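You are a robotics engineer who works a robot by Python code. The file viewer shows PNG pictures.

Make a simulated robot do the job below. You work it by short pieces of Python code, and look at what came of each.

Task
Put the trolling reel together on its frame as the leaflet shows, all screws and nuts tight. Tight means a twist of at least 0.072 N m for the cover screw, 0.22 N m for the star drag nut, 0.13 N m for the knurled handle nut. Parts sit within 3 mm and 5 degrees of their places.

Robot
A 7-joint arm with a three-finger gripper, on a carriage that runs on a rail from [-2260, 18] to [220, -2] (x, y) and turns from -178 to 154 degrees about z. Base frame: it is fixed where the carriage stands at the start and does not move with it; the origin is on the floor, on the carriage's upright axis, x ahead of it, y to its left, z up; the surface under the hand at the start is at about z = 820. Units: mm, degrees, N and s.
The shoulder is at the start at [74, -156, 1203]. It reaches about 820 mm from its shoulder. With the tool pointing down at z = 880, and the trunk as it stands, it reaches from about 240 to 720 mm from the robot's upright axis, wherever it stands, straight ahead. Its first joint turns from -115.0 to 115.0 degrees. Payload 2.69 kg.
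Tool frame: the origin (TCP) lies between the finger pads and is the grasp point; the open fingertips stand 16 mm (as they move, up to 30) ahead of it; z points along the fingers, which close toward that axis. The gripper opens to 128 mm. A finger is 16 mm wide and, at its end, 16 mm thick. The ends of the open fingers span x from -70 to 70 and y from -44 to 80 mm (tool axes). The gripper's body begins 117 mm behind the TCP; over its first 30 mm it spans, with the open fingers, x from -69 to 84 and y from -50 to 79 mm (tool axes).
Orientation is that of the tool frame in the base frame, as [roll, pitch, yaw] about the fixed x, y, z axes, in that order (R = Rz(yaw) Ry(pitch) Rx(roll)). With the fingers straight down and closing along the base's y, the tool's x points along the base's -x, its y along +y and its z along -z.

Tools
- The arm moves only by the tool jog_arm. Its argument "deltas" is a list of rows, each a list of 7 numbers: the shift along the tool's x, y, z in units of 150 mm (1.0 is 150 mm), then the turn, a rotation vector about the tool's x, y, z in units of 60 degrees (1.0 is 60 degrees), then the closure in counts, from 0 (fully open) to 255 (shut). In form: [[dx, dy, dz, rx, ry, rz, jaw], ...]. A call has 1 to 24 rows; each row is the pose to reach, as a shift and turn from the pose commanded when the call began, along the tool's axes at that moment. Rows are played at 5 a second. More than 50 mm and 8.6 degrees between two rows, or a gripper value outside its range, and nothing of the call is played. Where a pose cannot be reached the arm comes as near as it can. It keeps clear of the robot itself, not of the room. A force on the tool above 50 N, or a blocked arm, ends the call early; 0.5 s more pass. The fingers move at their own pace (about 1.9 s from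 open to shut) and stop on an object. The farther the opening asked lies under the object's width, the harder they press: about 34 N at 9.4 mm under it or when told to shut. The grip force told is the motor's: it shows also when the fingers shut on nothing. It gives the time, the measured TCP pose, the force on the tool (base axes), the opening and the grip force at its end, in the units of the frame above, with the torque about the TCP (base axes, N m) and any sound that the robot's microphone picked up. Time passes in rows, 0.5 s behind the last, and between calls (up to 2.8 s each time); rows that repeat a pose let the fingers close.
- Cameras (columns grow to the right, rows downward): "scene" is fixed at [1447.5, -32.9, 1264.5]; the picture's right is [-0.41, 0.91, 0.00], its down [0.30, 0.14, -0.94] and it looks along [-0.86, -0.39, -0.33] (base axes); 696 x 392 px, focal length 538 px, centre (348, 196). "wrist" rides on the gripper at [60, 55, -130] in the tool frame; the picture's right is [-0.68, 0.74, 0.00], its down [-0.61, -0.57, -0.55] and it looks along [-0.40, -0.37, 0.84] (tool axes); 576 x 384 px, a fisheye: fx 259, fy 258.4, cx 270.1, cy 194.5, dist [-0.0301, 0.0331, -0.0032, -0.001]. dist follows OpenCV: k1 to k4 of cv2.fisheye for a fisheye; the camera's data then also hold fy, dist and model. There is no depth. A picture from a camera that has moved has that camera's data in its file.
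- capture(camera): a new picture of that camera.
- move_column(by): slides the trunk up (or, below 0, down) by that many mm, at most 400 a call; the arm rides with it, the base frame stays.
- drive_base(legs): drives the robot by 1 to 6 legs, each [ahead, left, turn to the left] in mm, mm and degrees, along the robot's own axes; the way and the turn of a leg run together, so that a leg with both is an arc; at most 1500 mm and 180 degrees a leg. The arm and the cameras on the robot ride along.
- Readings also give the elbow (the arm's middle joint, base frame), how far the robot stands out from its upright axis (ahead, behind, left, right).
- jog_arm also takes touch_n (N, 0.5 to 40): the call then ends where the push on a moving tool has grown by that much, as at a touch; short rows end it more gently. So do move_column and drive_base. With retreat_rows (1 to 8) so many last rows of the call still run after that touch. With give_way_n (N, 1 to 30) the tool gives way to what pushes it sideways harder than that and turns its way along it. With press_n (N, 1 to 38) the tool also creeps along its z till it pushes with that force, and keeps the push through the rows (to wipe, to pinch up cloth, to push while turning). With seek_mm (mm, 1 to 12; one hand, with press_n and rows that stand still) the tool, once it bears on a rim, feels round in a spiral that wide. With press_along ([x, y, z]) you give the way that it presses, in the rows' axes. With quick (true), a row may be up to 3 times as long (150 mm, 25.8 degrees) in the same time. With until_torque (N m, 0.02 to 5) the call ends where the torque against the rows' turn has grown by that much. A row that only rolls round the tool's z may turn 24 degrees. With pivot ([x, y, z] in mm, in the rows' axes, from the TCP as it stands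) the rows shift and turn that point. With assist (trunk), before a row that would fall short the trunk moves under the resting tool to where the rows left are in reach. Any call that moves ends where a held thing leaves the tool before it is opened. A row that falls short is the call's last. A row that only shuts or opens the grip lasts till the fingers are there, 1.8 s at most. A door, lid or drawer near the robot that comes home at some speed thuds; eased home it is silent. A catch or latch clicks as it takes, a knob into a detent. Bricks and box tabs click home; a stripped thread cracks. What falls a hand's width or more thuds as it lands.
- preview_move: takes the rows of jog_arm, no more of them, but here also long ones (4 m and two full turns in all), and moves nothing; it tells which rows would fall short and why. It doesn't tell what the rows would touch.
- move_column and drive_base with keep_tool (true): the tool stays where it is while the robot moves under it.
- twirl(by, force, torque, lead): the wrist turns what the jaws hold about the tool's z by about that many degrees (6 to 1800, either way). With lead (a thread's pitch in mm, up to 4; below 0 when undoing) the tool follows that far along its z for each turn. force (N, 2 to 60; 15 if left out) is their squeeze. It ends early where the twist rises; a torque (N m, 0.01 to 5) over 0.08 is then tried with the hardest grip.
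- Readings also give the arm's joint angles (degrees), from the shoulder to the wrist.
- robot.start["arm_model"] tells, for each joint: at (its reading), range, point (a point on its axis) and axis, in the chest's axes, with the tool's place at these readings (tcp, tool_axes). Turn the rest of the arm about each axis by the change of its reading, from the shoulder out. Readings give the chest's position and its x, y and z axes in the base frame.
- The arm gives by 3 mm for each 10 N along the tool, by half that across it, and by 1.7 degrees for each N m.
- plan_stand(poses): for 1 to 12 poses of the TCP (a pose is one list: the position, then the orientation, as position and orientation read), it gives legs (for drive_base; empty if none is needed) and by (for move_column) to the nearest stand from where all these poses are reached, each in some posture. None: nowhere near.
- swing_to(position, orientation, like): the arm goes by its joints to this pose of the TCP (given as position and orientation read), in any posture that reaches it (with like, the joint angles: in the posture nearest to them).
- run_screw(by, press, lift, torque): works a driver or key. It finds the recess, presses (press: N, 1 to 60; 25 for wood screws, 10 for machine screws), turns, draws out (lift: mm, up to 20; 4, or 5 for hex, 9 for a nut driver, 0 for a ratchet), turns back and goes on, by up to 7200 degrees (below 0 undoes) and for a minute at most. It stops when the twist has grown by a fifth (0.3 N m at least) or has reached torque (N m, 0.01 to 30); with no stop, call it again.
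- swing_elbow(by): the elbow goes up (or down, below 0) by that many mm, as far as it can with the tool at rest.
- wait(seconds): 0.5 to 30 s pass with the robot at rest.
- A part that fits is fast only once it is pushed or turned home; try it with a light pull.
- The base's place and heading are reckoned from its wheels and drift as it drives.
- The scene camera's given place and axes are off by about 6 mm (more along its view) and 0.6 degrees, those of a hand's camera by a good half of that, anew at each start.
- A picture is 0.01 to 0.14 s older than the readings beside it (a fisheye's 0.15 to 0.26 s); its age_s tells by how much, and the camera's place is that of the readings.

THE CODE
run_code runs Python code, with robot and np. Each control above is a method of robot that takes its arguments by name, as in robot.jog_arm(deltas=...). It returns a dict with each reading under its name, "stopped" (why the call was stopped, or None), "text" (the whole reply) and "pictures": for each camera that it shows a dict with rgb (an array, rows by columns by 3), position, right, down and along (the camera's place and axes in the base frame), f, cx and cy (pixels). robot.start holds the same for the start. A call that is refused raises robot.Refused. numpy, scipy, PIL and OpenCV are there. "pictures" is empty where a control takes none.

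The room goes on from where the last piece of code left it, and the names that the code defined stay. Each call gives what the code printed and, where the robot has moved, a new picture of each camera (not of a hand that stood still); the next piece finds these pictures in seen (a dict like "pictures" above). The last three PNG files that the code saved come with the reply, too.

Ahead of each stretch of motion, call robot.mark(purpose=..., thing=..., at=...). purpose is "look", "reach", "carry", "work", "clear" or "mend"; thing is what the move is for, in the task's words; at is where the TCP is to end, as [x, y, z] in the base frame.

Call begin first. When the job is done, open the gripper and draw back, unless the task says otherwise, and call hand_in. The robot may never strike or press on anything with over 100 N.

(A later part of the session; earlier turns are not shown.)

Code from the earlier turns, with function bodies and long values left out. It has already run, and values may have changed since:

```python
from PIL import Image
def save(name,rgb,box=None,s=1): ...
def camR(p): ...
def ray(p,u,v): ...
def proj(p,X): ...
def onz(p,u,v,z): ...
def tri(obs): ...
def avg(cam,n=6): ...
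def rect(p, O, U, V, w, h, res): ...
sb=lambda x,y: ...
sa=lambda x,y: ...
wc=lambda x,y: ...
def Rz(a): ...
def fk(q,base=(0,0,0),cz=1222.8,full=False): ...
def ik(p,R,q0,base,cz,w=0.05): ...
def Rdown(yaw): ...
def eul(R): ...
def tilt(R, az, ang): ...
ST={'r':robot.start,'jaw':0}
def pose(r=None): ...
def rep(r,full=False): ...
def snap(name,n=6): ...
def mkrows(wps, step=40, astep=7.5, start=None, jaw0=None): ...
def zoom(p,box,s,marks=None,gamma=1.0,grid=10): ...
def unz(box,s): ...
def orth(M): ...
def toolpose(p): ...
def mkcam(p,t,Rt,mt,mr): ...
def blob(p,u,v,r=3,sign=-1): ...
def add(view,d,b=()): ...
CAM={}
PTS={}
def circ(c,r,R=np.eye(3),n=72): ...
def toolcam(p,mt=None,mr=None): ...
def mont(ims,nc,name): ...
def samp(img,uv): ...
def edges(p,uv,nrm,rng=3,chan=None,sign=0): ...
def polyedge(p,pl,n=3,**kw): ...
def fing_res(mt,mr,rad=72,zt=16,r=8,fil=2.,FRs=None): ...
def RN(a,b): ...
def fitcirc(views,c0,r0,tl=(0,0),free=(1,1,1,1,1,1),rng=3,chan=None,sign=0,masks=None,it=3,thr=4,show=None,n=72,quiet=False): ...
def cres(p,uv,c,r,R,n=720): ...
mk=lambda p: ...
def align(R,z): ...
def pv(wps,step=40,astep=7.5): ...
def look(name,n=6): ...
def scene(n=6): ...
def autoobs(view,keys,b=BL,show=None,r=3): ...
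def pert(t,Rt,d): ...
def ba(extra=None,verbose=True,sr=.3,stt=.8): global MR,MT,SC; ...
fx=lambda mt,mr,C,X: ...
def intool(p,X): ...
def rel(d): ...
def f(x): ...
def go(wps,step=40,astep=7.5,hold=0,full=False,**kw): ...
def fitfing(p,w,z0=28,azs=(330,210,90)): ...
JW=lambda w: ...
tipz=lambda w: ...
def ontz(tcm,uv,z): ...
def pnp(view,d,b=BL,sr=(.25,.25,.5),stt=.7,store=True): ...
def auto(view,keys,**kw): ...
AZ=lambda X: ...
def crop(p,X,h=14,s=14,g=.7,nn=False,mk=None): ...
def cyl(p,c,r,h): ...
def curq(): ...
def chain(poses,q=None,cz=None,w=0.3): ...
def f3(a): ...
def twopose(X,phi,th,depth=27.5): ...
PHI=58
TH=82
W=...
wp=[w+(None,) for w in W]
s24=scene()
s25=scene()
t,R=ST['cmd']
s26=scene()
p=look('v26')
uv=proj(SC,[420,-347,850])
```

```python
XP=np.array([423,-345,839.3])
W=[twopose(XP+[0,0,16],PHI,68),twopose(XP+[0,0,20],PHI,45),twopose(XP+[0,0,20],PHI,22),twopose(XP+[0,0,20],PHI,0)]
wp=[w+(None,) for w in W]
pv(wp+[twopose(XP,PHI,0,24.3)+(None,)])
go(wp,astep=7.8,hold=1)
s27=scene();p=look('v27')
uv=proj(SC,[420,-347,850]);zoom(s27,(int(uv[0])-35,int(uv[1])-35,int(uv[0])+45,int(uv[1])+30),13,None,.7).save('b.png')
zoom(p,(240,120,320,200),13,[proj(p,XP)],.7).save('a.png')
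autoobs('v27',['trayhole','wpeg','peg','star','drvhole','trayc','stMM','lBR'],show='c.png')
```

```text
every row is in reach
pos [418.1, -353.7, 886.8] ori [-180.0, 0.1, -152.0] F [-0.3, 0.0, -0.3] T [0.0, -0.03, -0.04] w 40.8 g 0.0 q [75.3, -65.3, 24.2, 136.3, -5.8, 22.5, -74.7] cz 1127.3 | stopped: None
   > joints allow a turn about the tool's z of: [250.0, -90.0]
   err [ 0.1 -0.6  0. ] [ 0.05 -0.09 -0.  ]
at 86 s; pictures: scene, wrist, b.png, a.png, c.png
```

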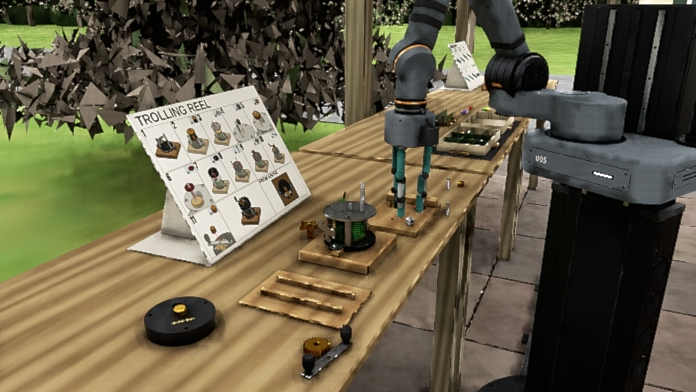

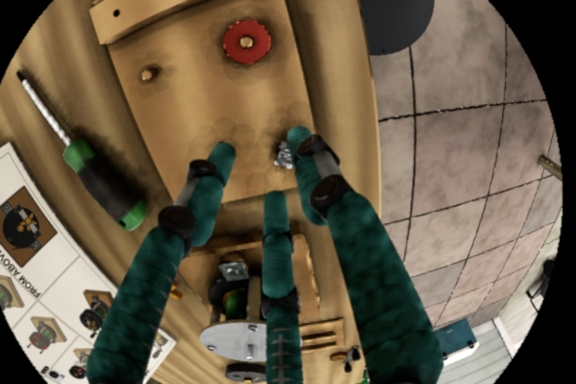

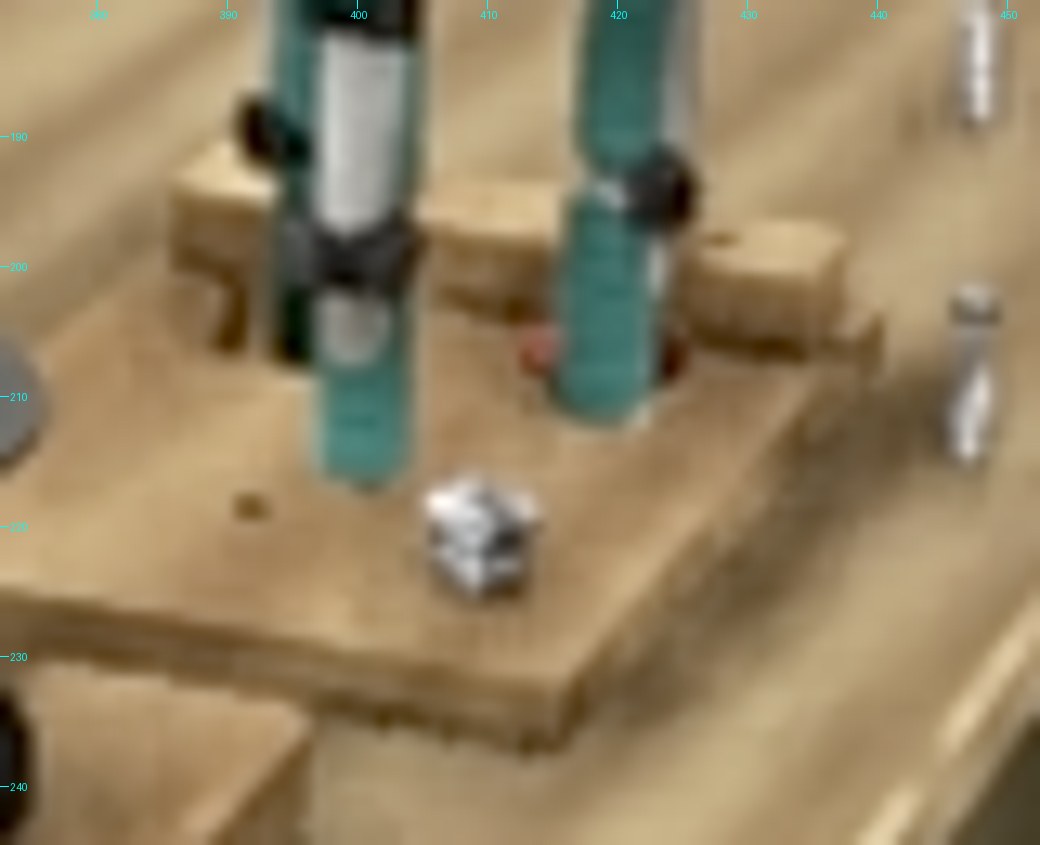

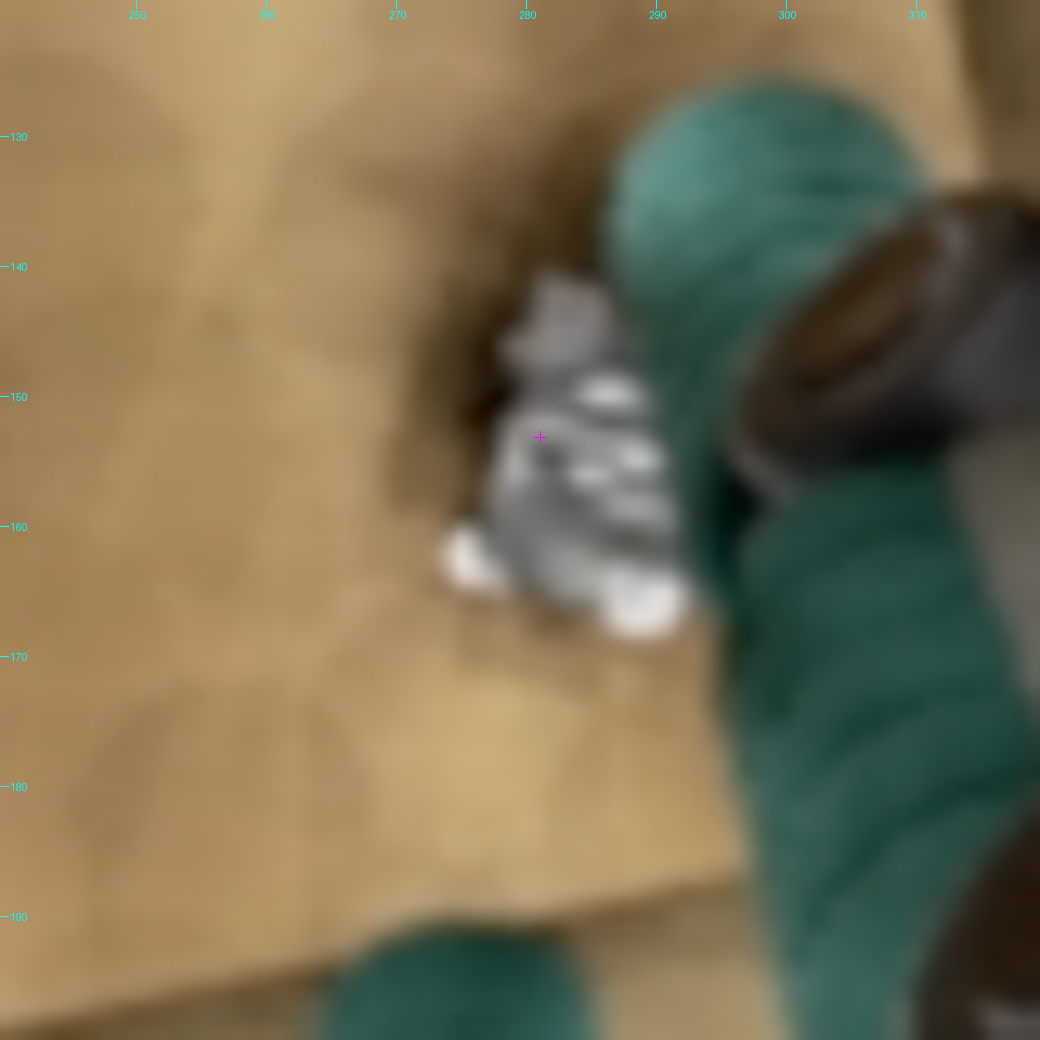

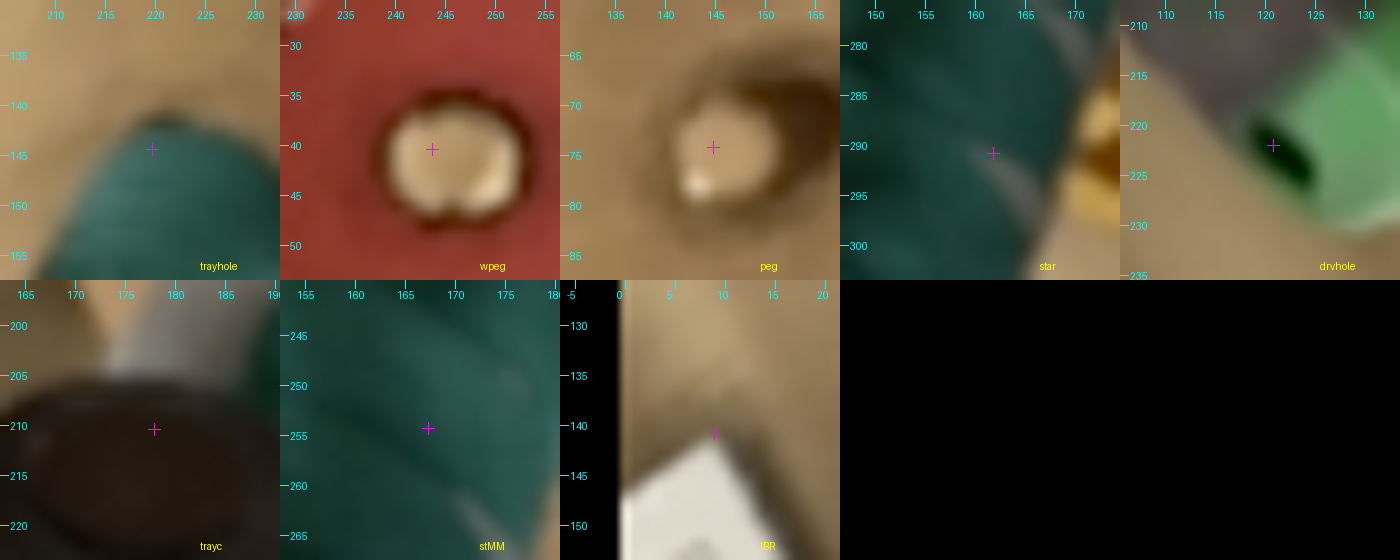

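```python
p=pnp('v27',dict(wpeg=(245.8,41.7),peg=(146.2,74.8),drvhole=(121.7,222.7),lBR=(8.9,141.3)),b=('drvhole',))
X=onz(p,285.3,154.6,839.3);a=onz(p,275,163,842);b=onz(p,290,167.3,842);print(X,np.degrees(np.arctan2(*(b-a)[1::-1])),np.linalg.norm(b-a),tri([(p,285.3,154.6),(SC,409.3,220.8)]))
d=intool(p,X);e=d-(-9.5*f3(330));print(e)
go([(rel([e[0],e[1],e[2]-32]),None,None,8),(rel([e[0],e[1],e[2]-23.8]),None,None,3)],hold=1)
p=look('v28');tcm=toolcam(p)
zoom(p,(240,130,320,210),13,[proj(tcm,-9.5*f3(330)+[0,0,23.8]),proj(p,X)],.7).save('a.png')
```

```text
pnp v27 true [ 417.95 -355.89  886.78] [-179.97   -0.07 -152.03] bias [-0.92 -0.72 -0.39] [-0.03  0.15  0.07] {'wpeg': [-0.3, -0.2], 'peg': [0.0, 0.3], 'drvhole': [-0.1, -0.1], 'lBR': [0.6, -0.2]}
[ 423.65 -343.02  839.3 ] 57.931647112793875 11.607152087823671 (array([ 423.64, -343.36,  839.55]), [array([-0.4,  0.2]), array([0.2, 0. ])])
[-2.9   3.96 47.47]
pos [418.9, -349.6, 862.9] ori [-180.0, 0.0, -151.9] F [-0.1, -0.1, 0.5] T [-0.02, -0.01, 0.01] w 40.8 g 0.0 q [80.3, -72.4, 31.2, 134.5, -4.4, 16.5, -70.9] cz 1132.0 | stopped: None
   > joints allow a turn about the tool's z of: [250.0, -100.0]
   err [ 0.2 -1.4 -0.2] [-0.   0.   0.1]
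at 87 s; pictures: scene, wrist, a.png
```

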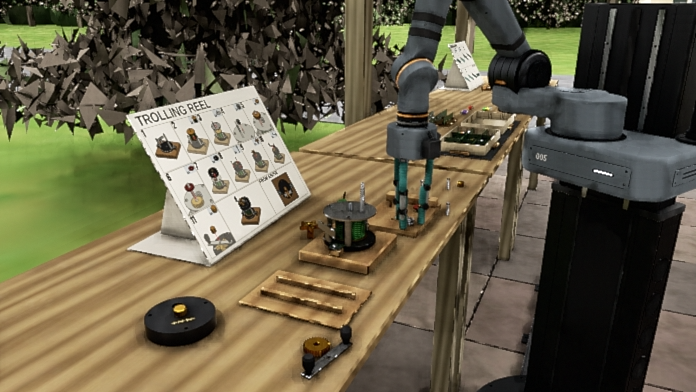

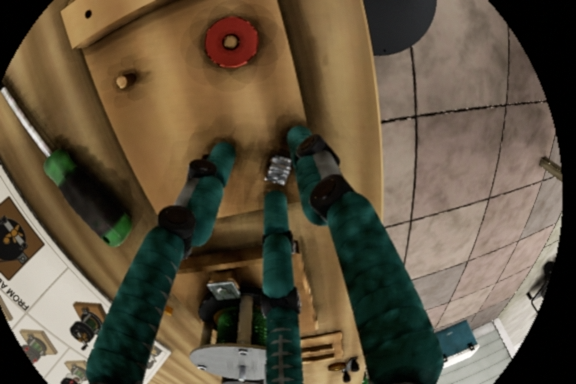

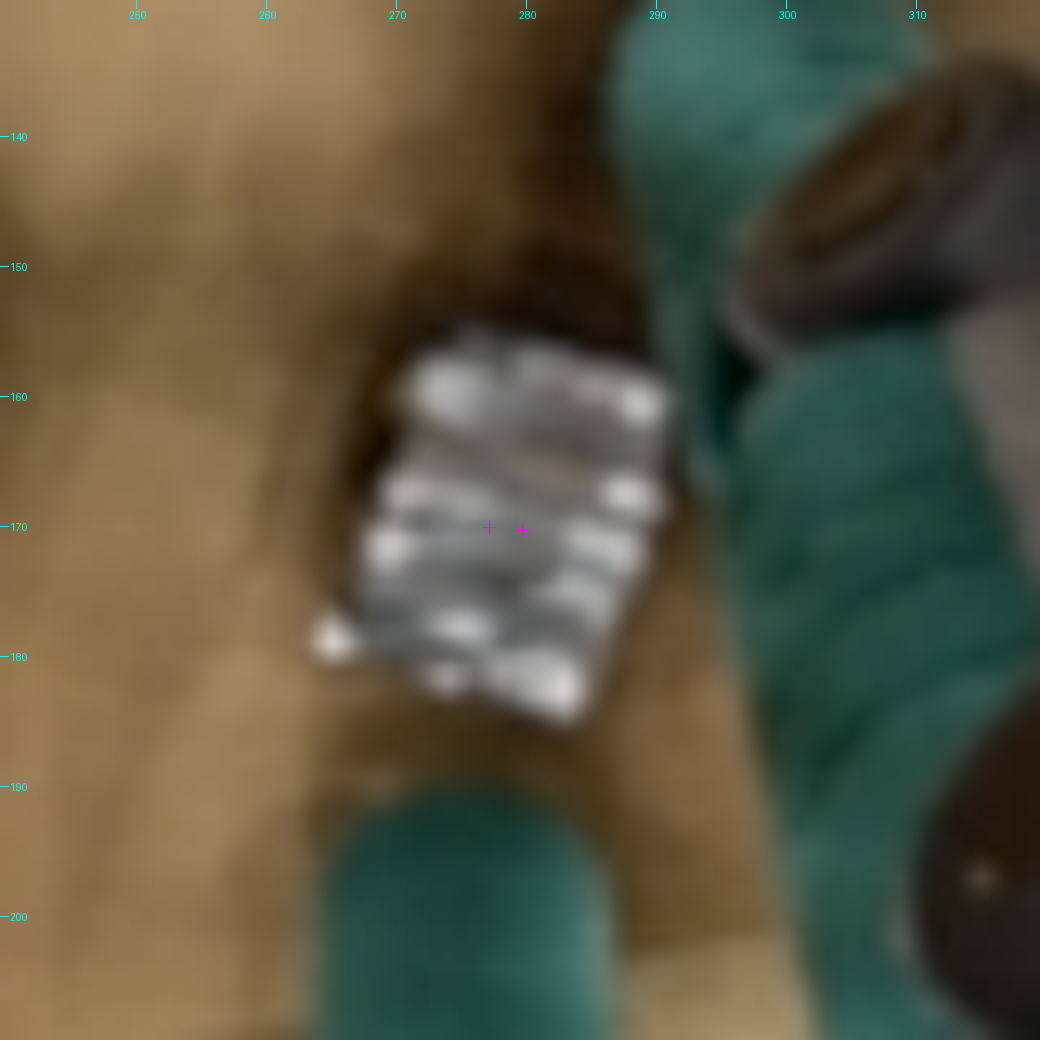

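```python
t=rel([.6,-.4,0])
go([(t,None,JW(32)),(t,None,JW(25)),(t,None,JW(21)),(t,None,JW(16.5))],hold=2)
print(ST['r']['gripper_width'],ST['r']['grasp_force'])
assert ST['r']['grasp_force']>5
t,R=ST['cmd'];XP=t+R@(-9.5*f3(330)+[0,0,23.8])+[-3,-6,0]
W=[twopose(XP+[3,5,8],PHI,0,23.8),twopose(XP+[0,0,14],PHI,24,23.8),twopose(XP+[0,0,14],PHI,47,23.8),twopose(XP+[0,0,10],PHI,70,23.8)]
go([w+(None,) for w in W],astep=6)
go([(ST['cmd'][0]-[0,0,14],None,None)],step=1.5,touch_n=2)
s29=scene();p=look('v29')
print(p['t']+p['Rtool']@(-9.5*f3(330)+[0,0,23.8]))
uv=proj(SC,[420,-347,850]);zoom(s29,(int(uv[0])-35,int(uv[1])-35,int(uv[0])+45,int(uv[1])+30),13,None,.7).save('b.png')
zoom(p,(220,120,320,220),10,None,.6).save('a.png')
```

```text
pos [418.7, -351.0, 861.4] ori [-180.0, 0.0, -152.1] F [-0.3, 0.3, -0.4] T [0.0, -0.03, -0.01] w 21.1 g 10.4 q [80.4, -72.1, 31.3, 134.3, -4.1, 16.6, -71.6] cz 1132.0 | stopped: None
   > mean force: [0.22, -0.09, 0.11]
   > joints allow a turn about the tool's z of: [250.0, -100.0]
   err [ 0.4 -2.2 -1.7] [-0.   0.  -0.1]
21.1 10.4
pos [430.8, -331.2, 866.3] ori [-126.1, -54.3, 178.7] F [-0.1, 0.0, -1.3] T [-0.04, 0.01, -0.01] w 21.1 g 9.8 q [56.1, -102.7, 70.0, 112.9, -66.3, 80.2, 9.4] cz 1132.0 | stopped: None
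   > joints allow a turn about the tool's z of: [190.0, -220.0]
   err [ 0.3 -0.6 -0.1] [ 0.02 -0.17  0.02]
pos [431.7, -331.7, 857.7] ori [-126.2, -54.3, 179.0] F [0.8, 0.1, 0.0] T [0.01, 0.0, 0.01] w 21.1 g 9.1 q [55.7, -102.2, 71.6, 111.7, -66.4, 79.7, 9.9] cz 1132.0 | stopped: stopped in row 8: the force on the tool changed by as much as was asked; the commanded pose now lies on the row's line, as far along as the tool got
   > joints allow a turn about the tool's z of: [190.0, -220.0]
   > stopped in row 8: the force on the tool changed by as much as was asked; the commanded pose now lies on the row's line, as far along as the tool got
   err [ 1.2 -1.1  0. ] [ 0.08 -0.17  0.24]
[ 421.45 -347.83  841.53]
at 95 s; pictures: scene, wrist, b.png, a.png
```

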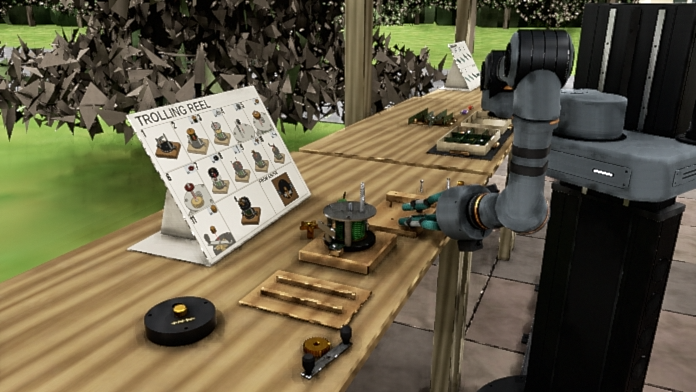

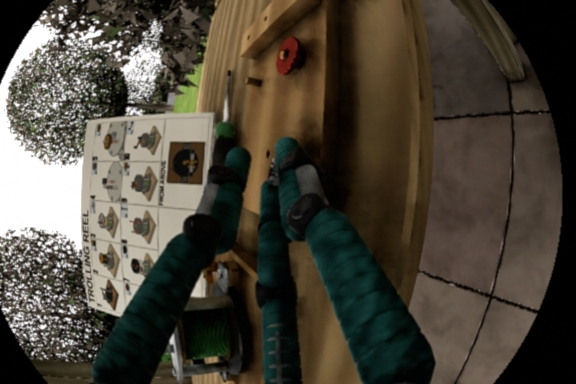

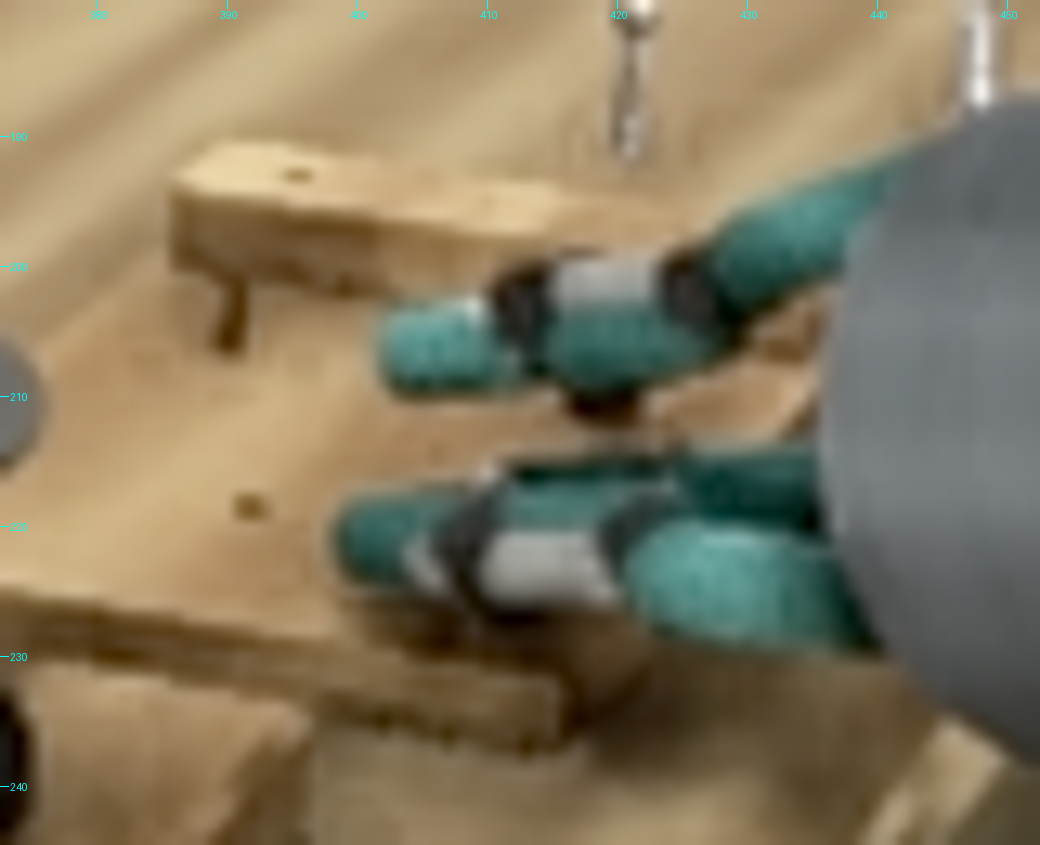

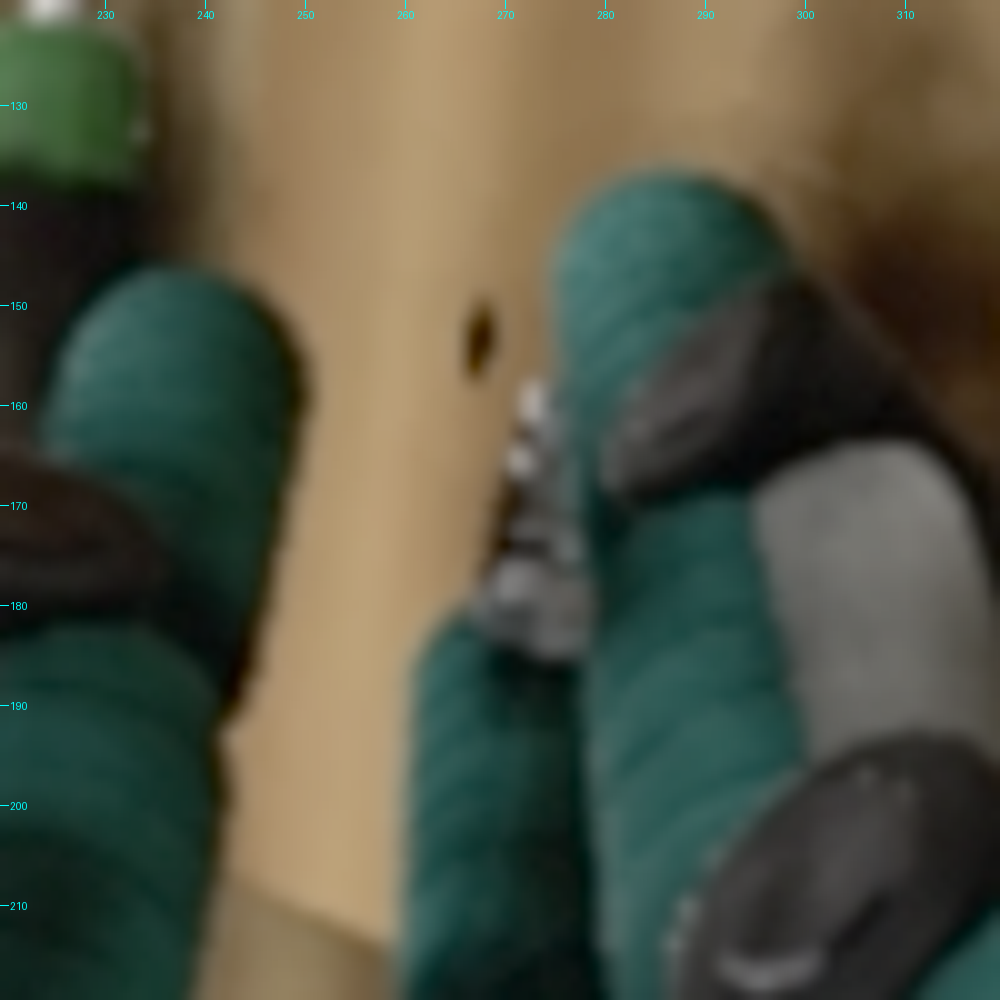

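```python
t,R=ST['cmd'];XP=np.array([422,-346,837.])
W=[(t+[0,0,.5],None,JW(23.5)),(t+[0,0,1.5],None,JW(28)),(t+[0,0,3.5],None,JW(36)),(t+[0,0,6],None,JW(42))]
W+=[twopose(XP+[0,0,20],PHI,58,23.8)+(None,),twopose(XP+[1,2,26],PHI,30,23.8)+(None,),(XP+[0,0,52],Rdown(210),None)]
go(W,astep=7.6,hold=1)
s30=scene();p=look('v30')
uv=proj(SC,[420,-347,850]);zoom(s30,(int(uv[0])-35,int(uv[1])-35,int(uv[0])+45,int(uv[1])+30),13,None,.7).save('b.png')
zoom(p,(230,110,310,190),13,[proj(p,XP)],.7).save('a.png')
```

```text
pos [422.3, -347.9, 887.1] ori [179.8, 0.2, -149.9] F [0.1, 0.6, -0.5] T [0.02, 0.01, 0.02] w 42.8 g 0.1 q [78.3, -70.2, 26.0, 134.8, -4.8, 22.3, -75.7] cz 1134.1 | stopped: None
   > joints allow a turn about the tool's z of: [250.0, -90.0]
   err [ 0.3 -1.9 -1.9] [ 0.27 -0.07  0.1 ]
at 98 s; pictures: scene, wrist, b.png, a.png
```

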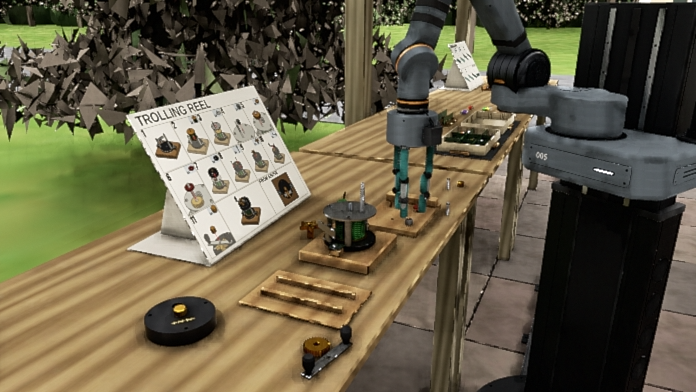

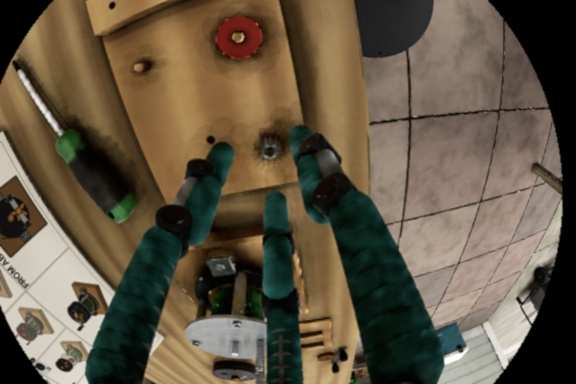

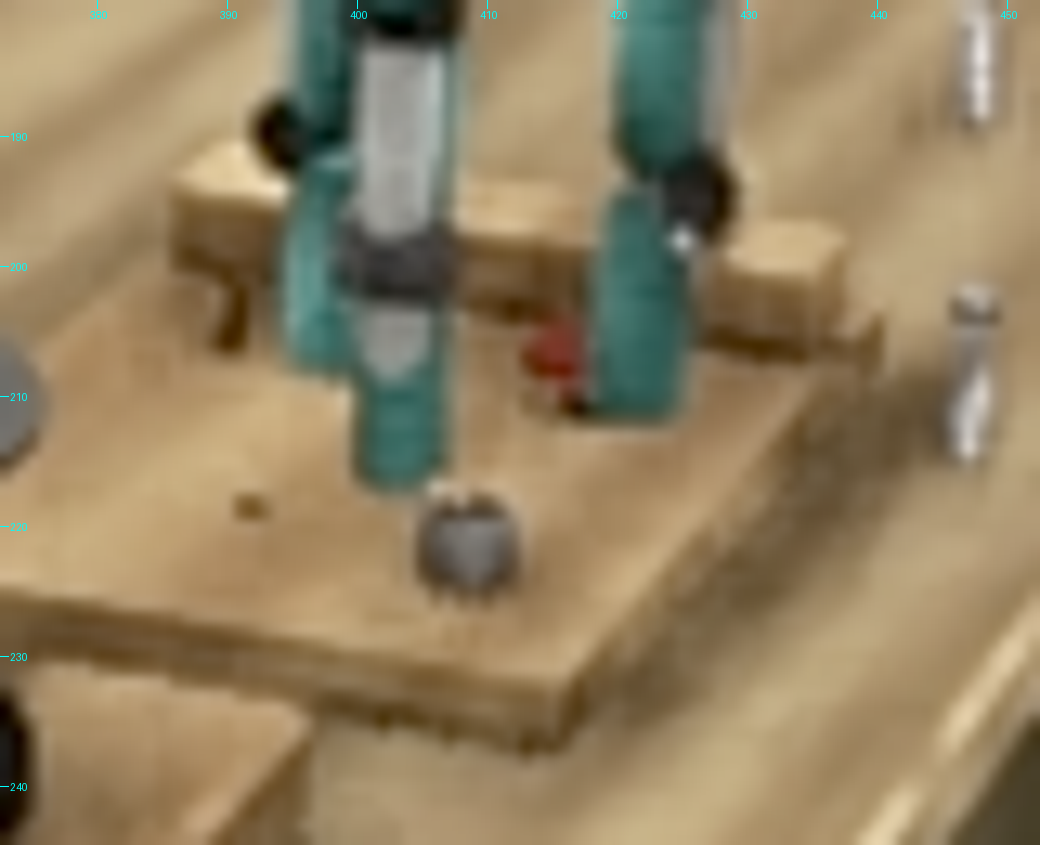

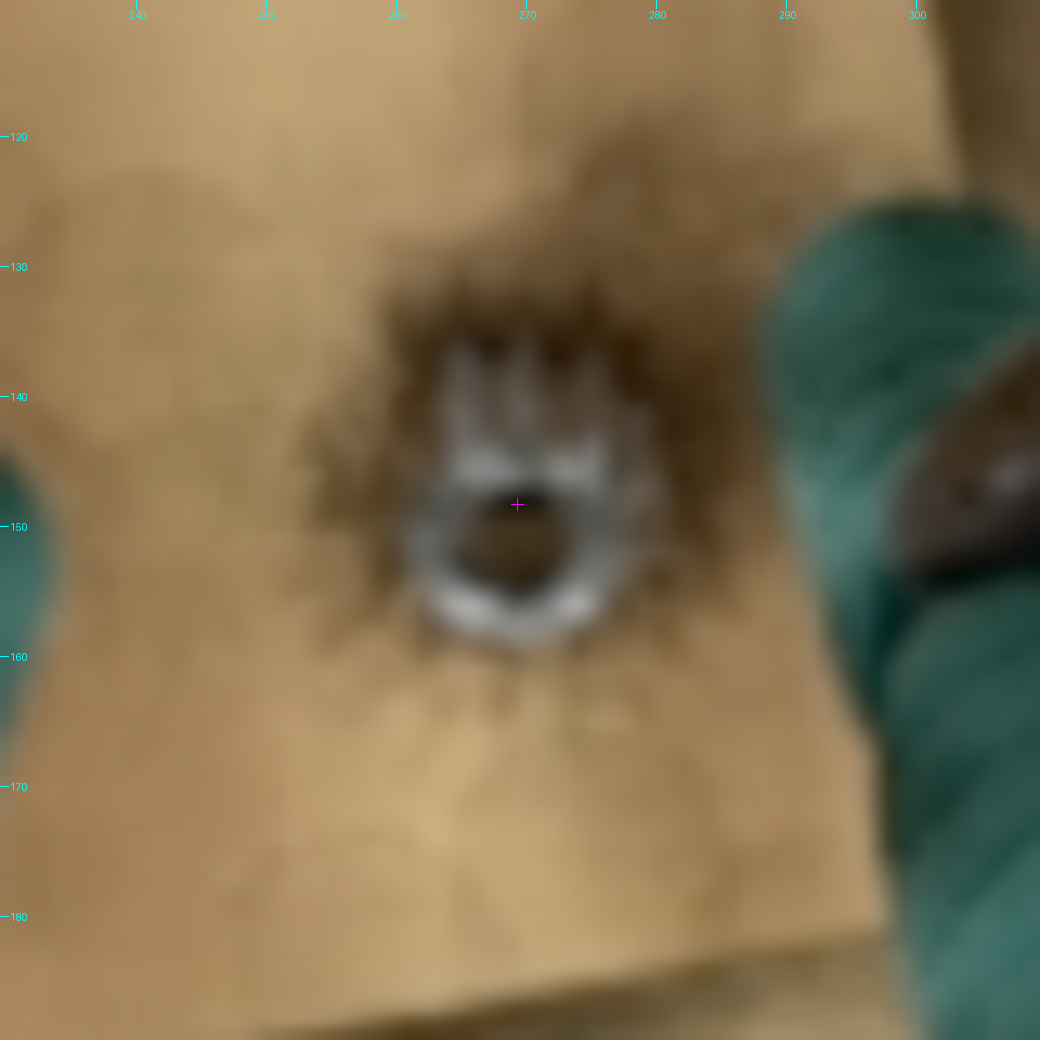

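```python
p=auto('v30',['trayhole','drvhole'])
def radial(p,uv,z):
    c=onz(p,uv[0],uv[1],z);lin={'rgb':(np.clip(p['rgb'],0,255)/255)**2.2}
    rs=np.arange(0,10,.1)
    for it in range(6):
        a=np.linspace(0,2*np.pi,72,endpoint=False)
        X=c+np.stack([rs[:,None]*np.cos(a),rs[:,None]*np.sin(a),0*rs[:,None]*a],-1)
        v=samp(lin['rgb'],proj(p,X))[...,2]
        k=(rs>2.5)&(rs<7);w=v[k]/v[k].max(0);w=np.clip(w-.5,0,None);rm=(w*rs[k,None]).sum(0)/w.sum(0)
        c=c+np.array([2*(rm*np.cos(a)).mean(),2*(rm*np.sin(a)).mean(),0])*.8
    pr=(v/v[k].max(0)).mean(1);pr/=pr.max();i=pr.argmax()
    return c,np.median(rm),np.interp(.5,pr[:i],rs[:i]),np.interp(-.5,-pr[i:],rs[i:])
ims=[]
for v,uv,z in(('v10',(180.2,11.2),832.4),('v17',(266.3,143.4),832.4),('v19',(267.3,151.7),832.4),('v20',(279.6,158.7),832.4),('v21',(277.9,168.7),832.4),('v30',(269,151),843)):
    c,rm,ri,ro=radial(CAM[v],uv,z);print(v,c,round(rm,2),round(ri,2),round(ro,2))
    q=dict(CAM[v]);q['rgb']=255*(np.clip(q['rgb'],0,255)/255)**.7
    ims.append(Image.fromarray(rect(q,c+[13,-13,0],[-1,0,0],[0,1,0],26,26,0.06)))
mont(ims,3,'a.png')
```

```text
pnp v30 true [ 422.69 -348.68  888.41] [ 179.9     0.26 -149.93] bias [ 0.28 -0.01  0.17] [-0.02 -0.05 -0.01] {'trayhole': [0.1, -0.0], 'drvhole': [-0.1, 0.1]}
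v10 [ 859.42 -397.03  832.4 ] 4.74 3.65 5.93
v17 [ 859.52 -397.06  832.4 ] 4.89 3.75 6.02
v19 [ 915.12 -386.54  832.4 ] 4.8 3.52 6.15
v20 [ 915.96 -383.98  832.4 ] 4.74 3.56 5.91
v21 [ 914.6  -384.75  832.4 ] 4.82 3.69 6.0
v30 [ 422.18 -345.92  843.  ] 4.86 3.71 6.1
at 98 s; pictures: a.png
```

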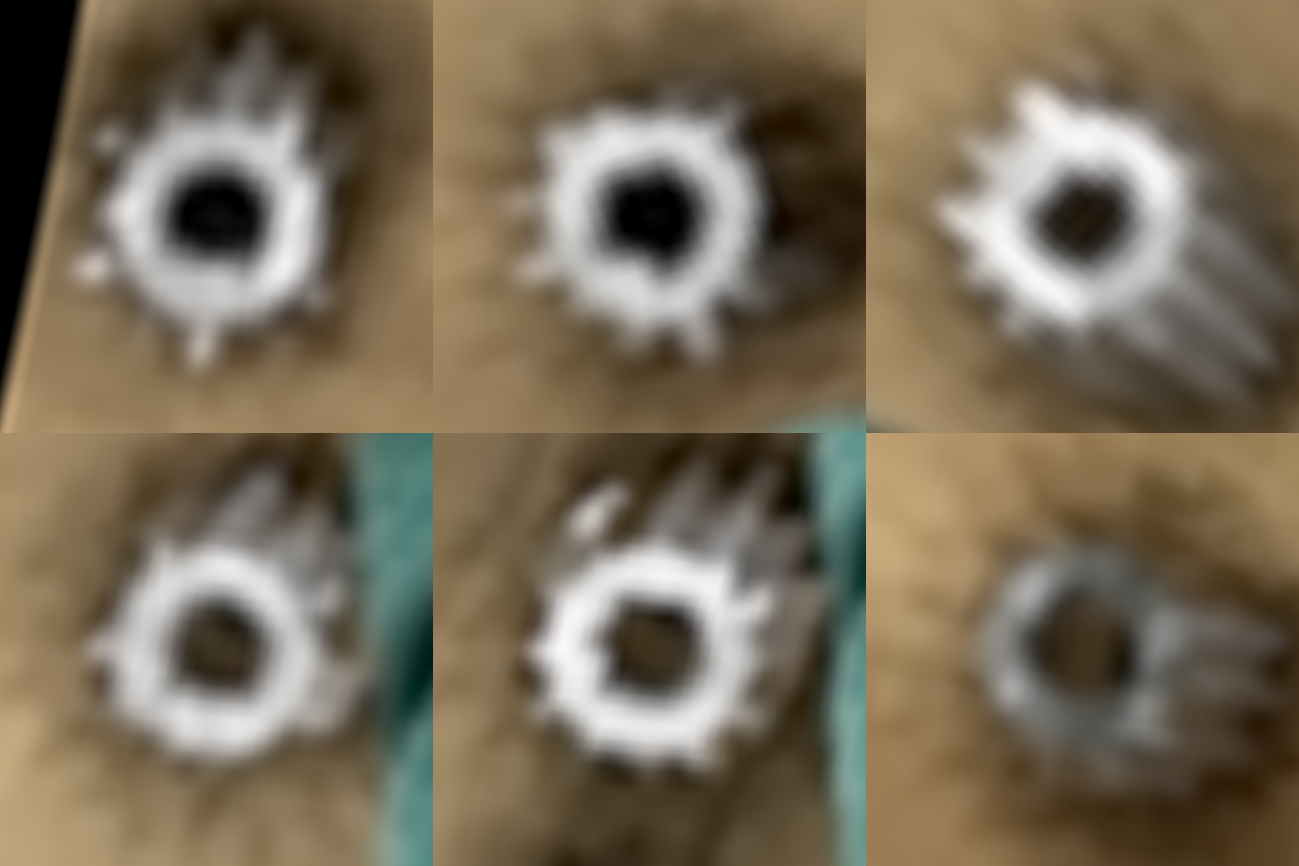

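```python
robot.mark(purpose='reach',thing='pinion',at=[422,-346,863])
d=intool(p,c);print(d)
go([(rel([d[0],d[1],d[2]-30]),None,None,8),(rel([d[0],d[1],d[2]-20]),None,None,3.5)],hold=1)
p=look('v31');tcm=toolcam(p)
c,rm,ri,ro=radial(p,proj(tcm,[0,0,20]),843);d=intool(p,c);print(c,d,rm,ri,ro)
zoom(p,(230,130,310,210),13,[proj(tcm,[0,0,20]),proj(p,c)],.7).save('a.png')
```

```text
[-0.74  2.56 45.42]
pos [422.2, -344.6, 863.2] ori [179.7, 0.2, -149.9] F [-0.6, -0.3, 0.3] T [0.0, 0.0, 0.02] w 42.8 g 0.1 q [78.9, -71.5, 31.2, 135.6, -2.8, 15.3, -73.6] cz 1134.1 | stopped: None
   > joints allow a turn about the tool's z of: [250.0, -100.0]
   err [ 0.8 -1.2 -0.4] [ 0.36 -0.02  0.1 ]
[ 421.76 -345.69  843.  ] [ 0.77 -0.35 20.41] 4.752314044097038 3.71075901111341 5.840531184310893
at 100 s; pictures: scene, wrist, a.png
```

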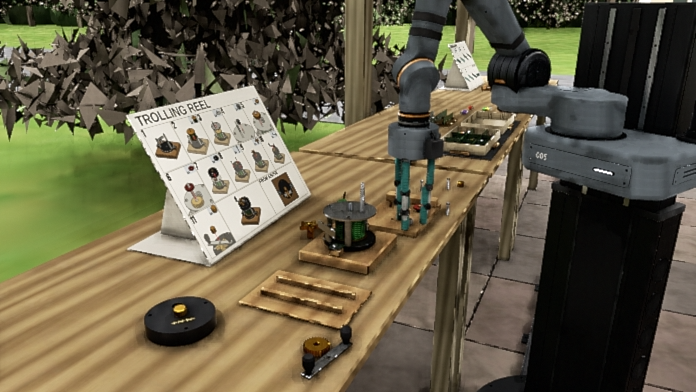

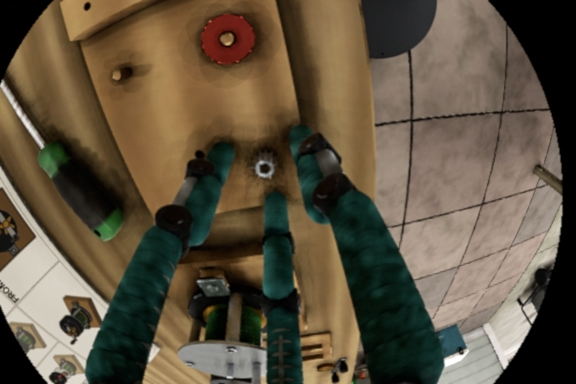

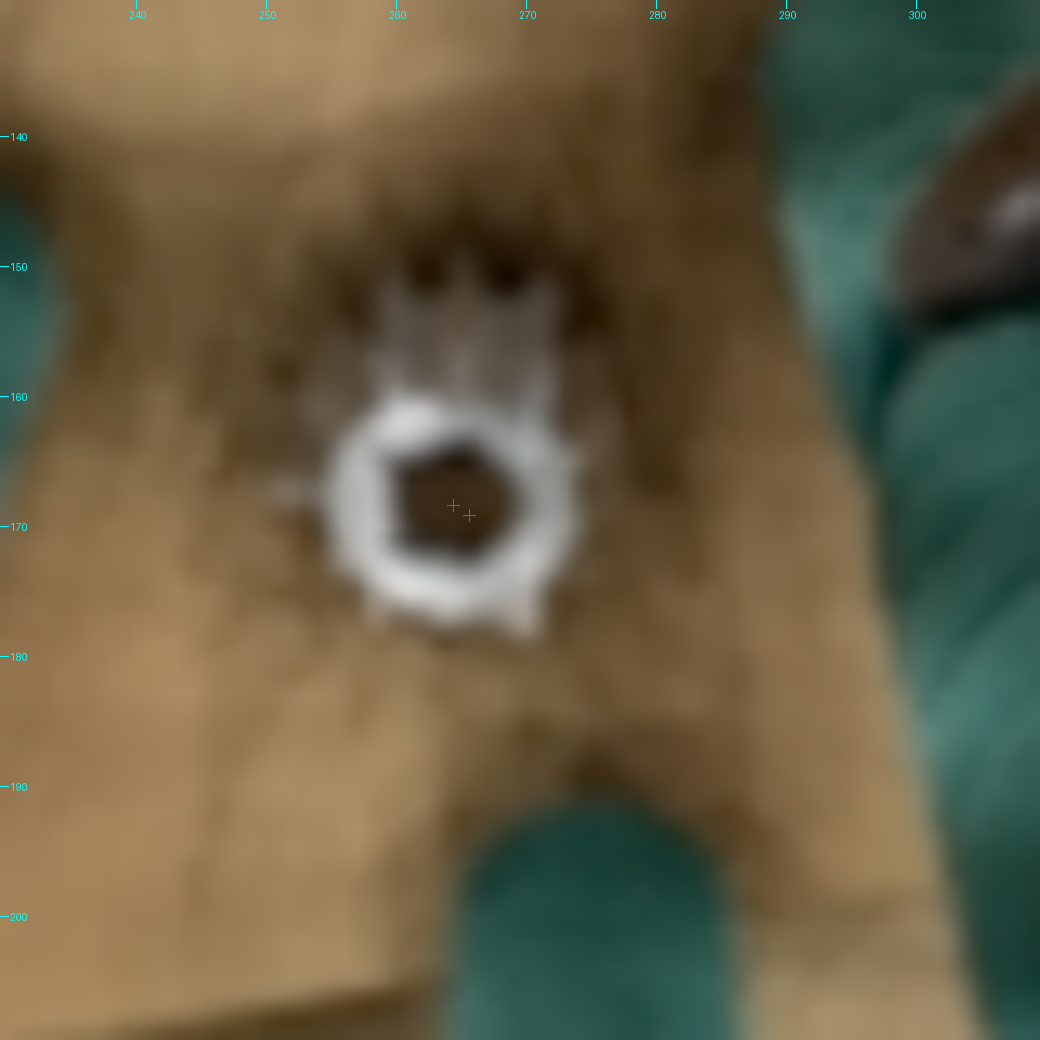

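```python
t=rel([.6,-.3,0])
go([(t,None,JW(30)),(t,None,JW(21)),(t,None,JW(16)),(t,None,JW(10))],hold=2)
assert ST['r']['grasp_force']>8
p=look('v32');tcm=toolcam(p);zoom(p,(230,130,310,210),13,[proj(tcm,[0,0,20.4])],.7).save('c.png')
robot.mark(purpose='carry',thing='pinion',at=[577.5,-414.5,940])
go([(t+[5,-3,35],Rdown(213),None,18),([480,-380,975],Rdown(226),None),([545,-410,985],Rdown(238),None),([577.5,-414.4,972],Rdown(240),None,18)],hold=1)
p=look('v33');tcm=toolcam(p)
zoom(p,(180,70,360,240),7,[proj(p,PTS[k]) for k in('pA','pB','pC','spindle')]+[proj(tcm,[0,0,20.4]),proj(p,circ([577.6,-414.4,907.6],50.1))],.7).save('a.png')
```

```text
pos [422.8, -345.8, 863.7] ori [179.8, 0.2, -149.9] F [-0.3, -1.1, 0.9] T [0.01, -0.02, 0.01] w 16.3 g 14.4 q [78.9, -71.5, 31.0, 135.6, -2.8, 15.6, -73.7] cz 1134.1 | stopped: None
   > mean force: [-0.13, -0.12, 0.04]
   > joints allow a turn about the tool's z of: [250.0, -100.0]
   err [ 1.8 -1.8  0.1] [ 0.27 -0.07  0.1 ]
pos [577.1, -415.0, 972.2] ori [-180.0, -0.1, -119.9] F [0.4, -0.1, -0.1] T [-0.01, 0.0, -0.02] w 16.3 g 14.5 q [57.4, -52.3, 29.6, 96.9, -16.9, 62.6, -113.3] cz 1130.0 | stopped: None
   > joints allow a turn about the tool's z of: [290.0, -60.0]
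   err [-0.4 -0.6  0.2] [-0.09  0.05  0.1 ]
at 105 s; pictures: scene, wrist, c.png, a.png
```

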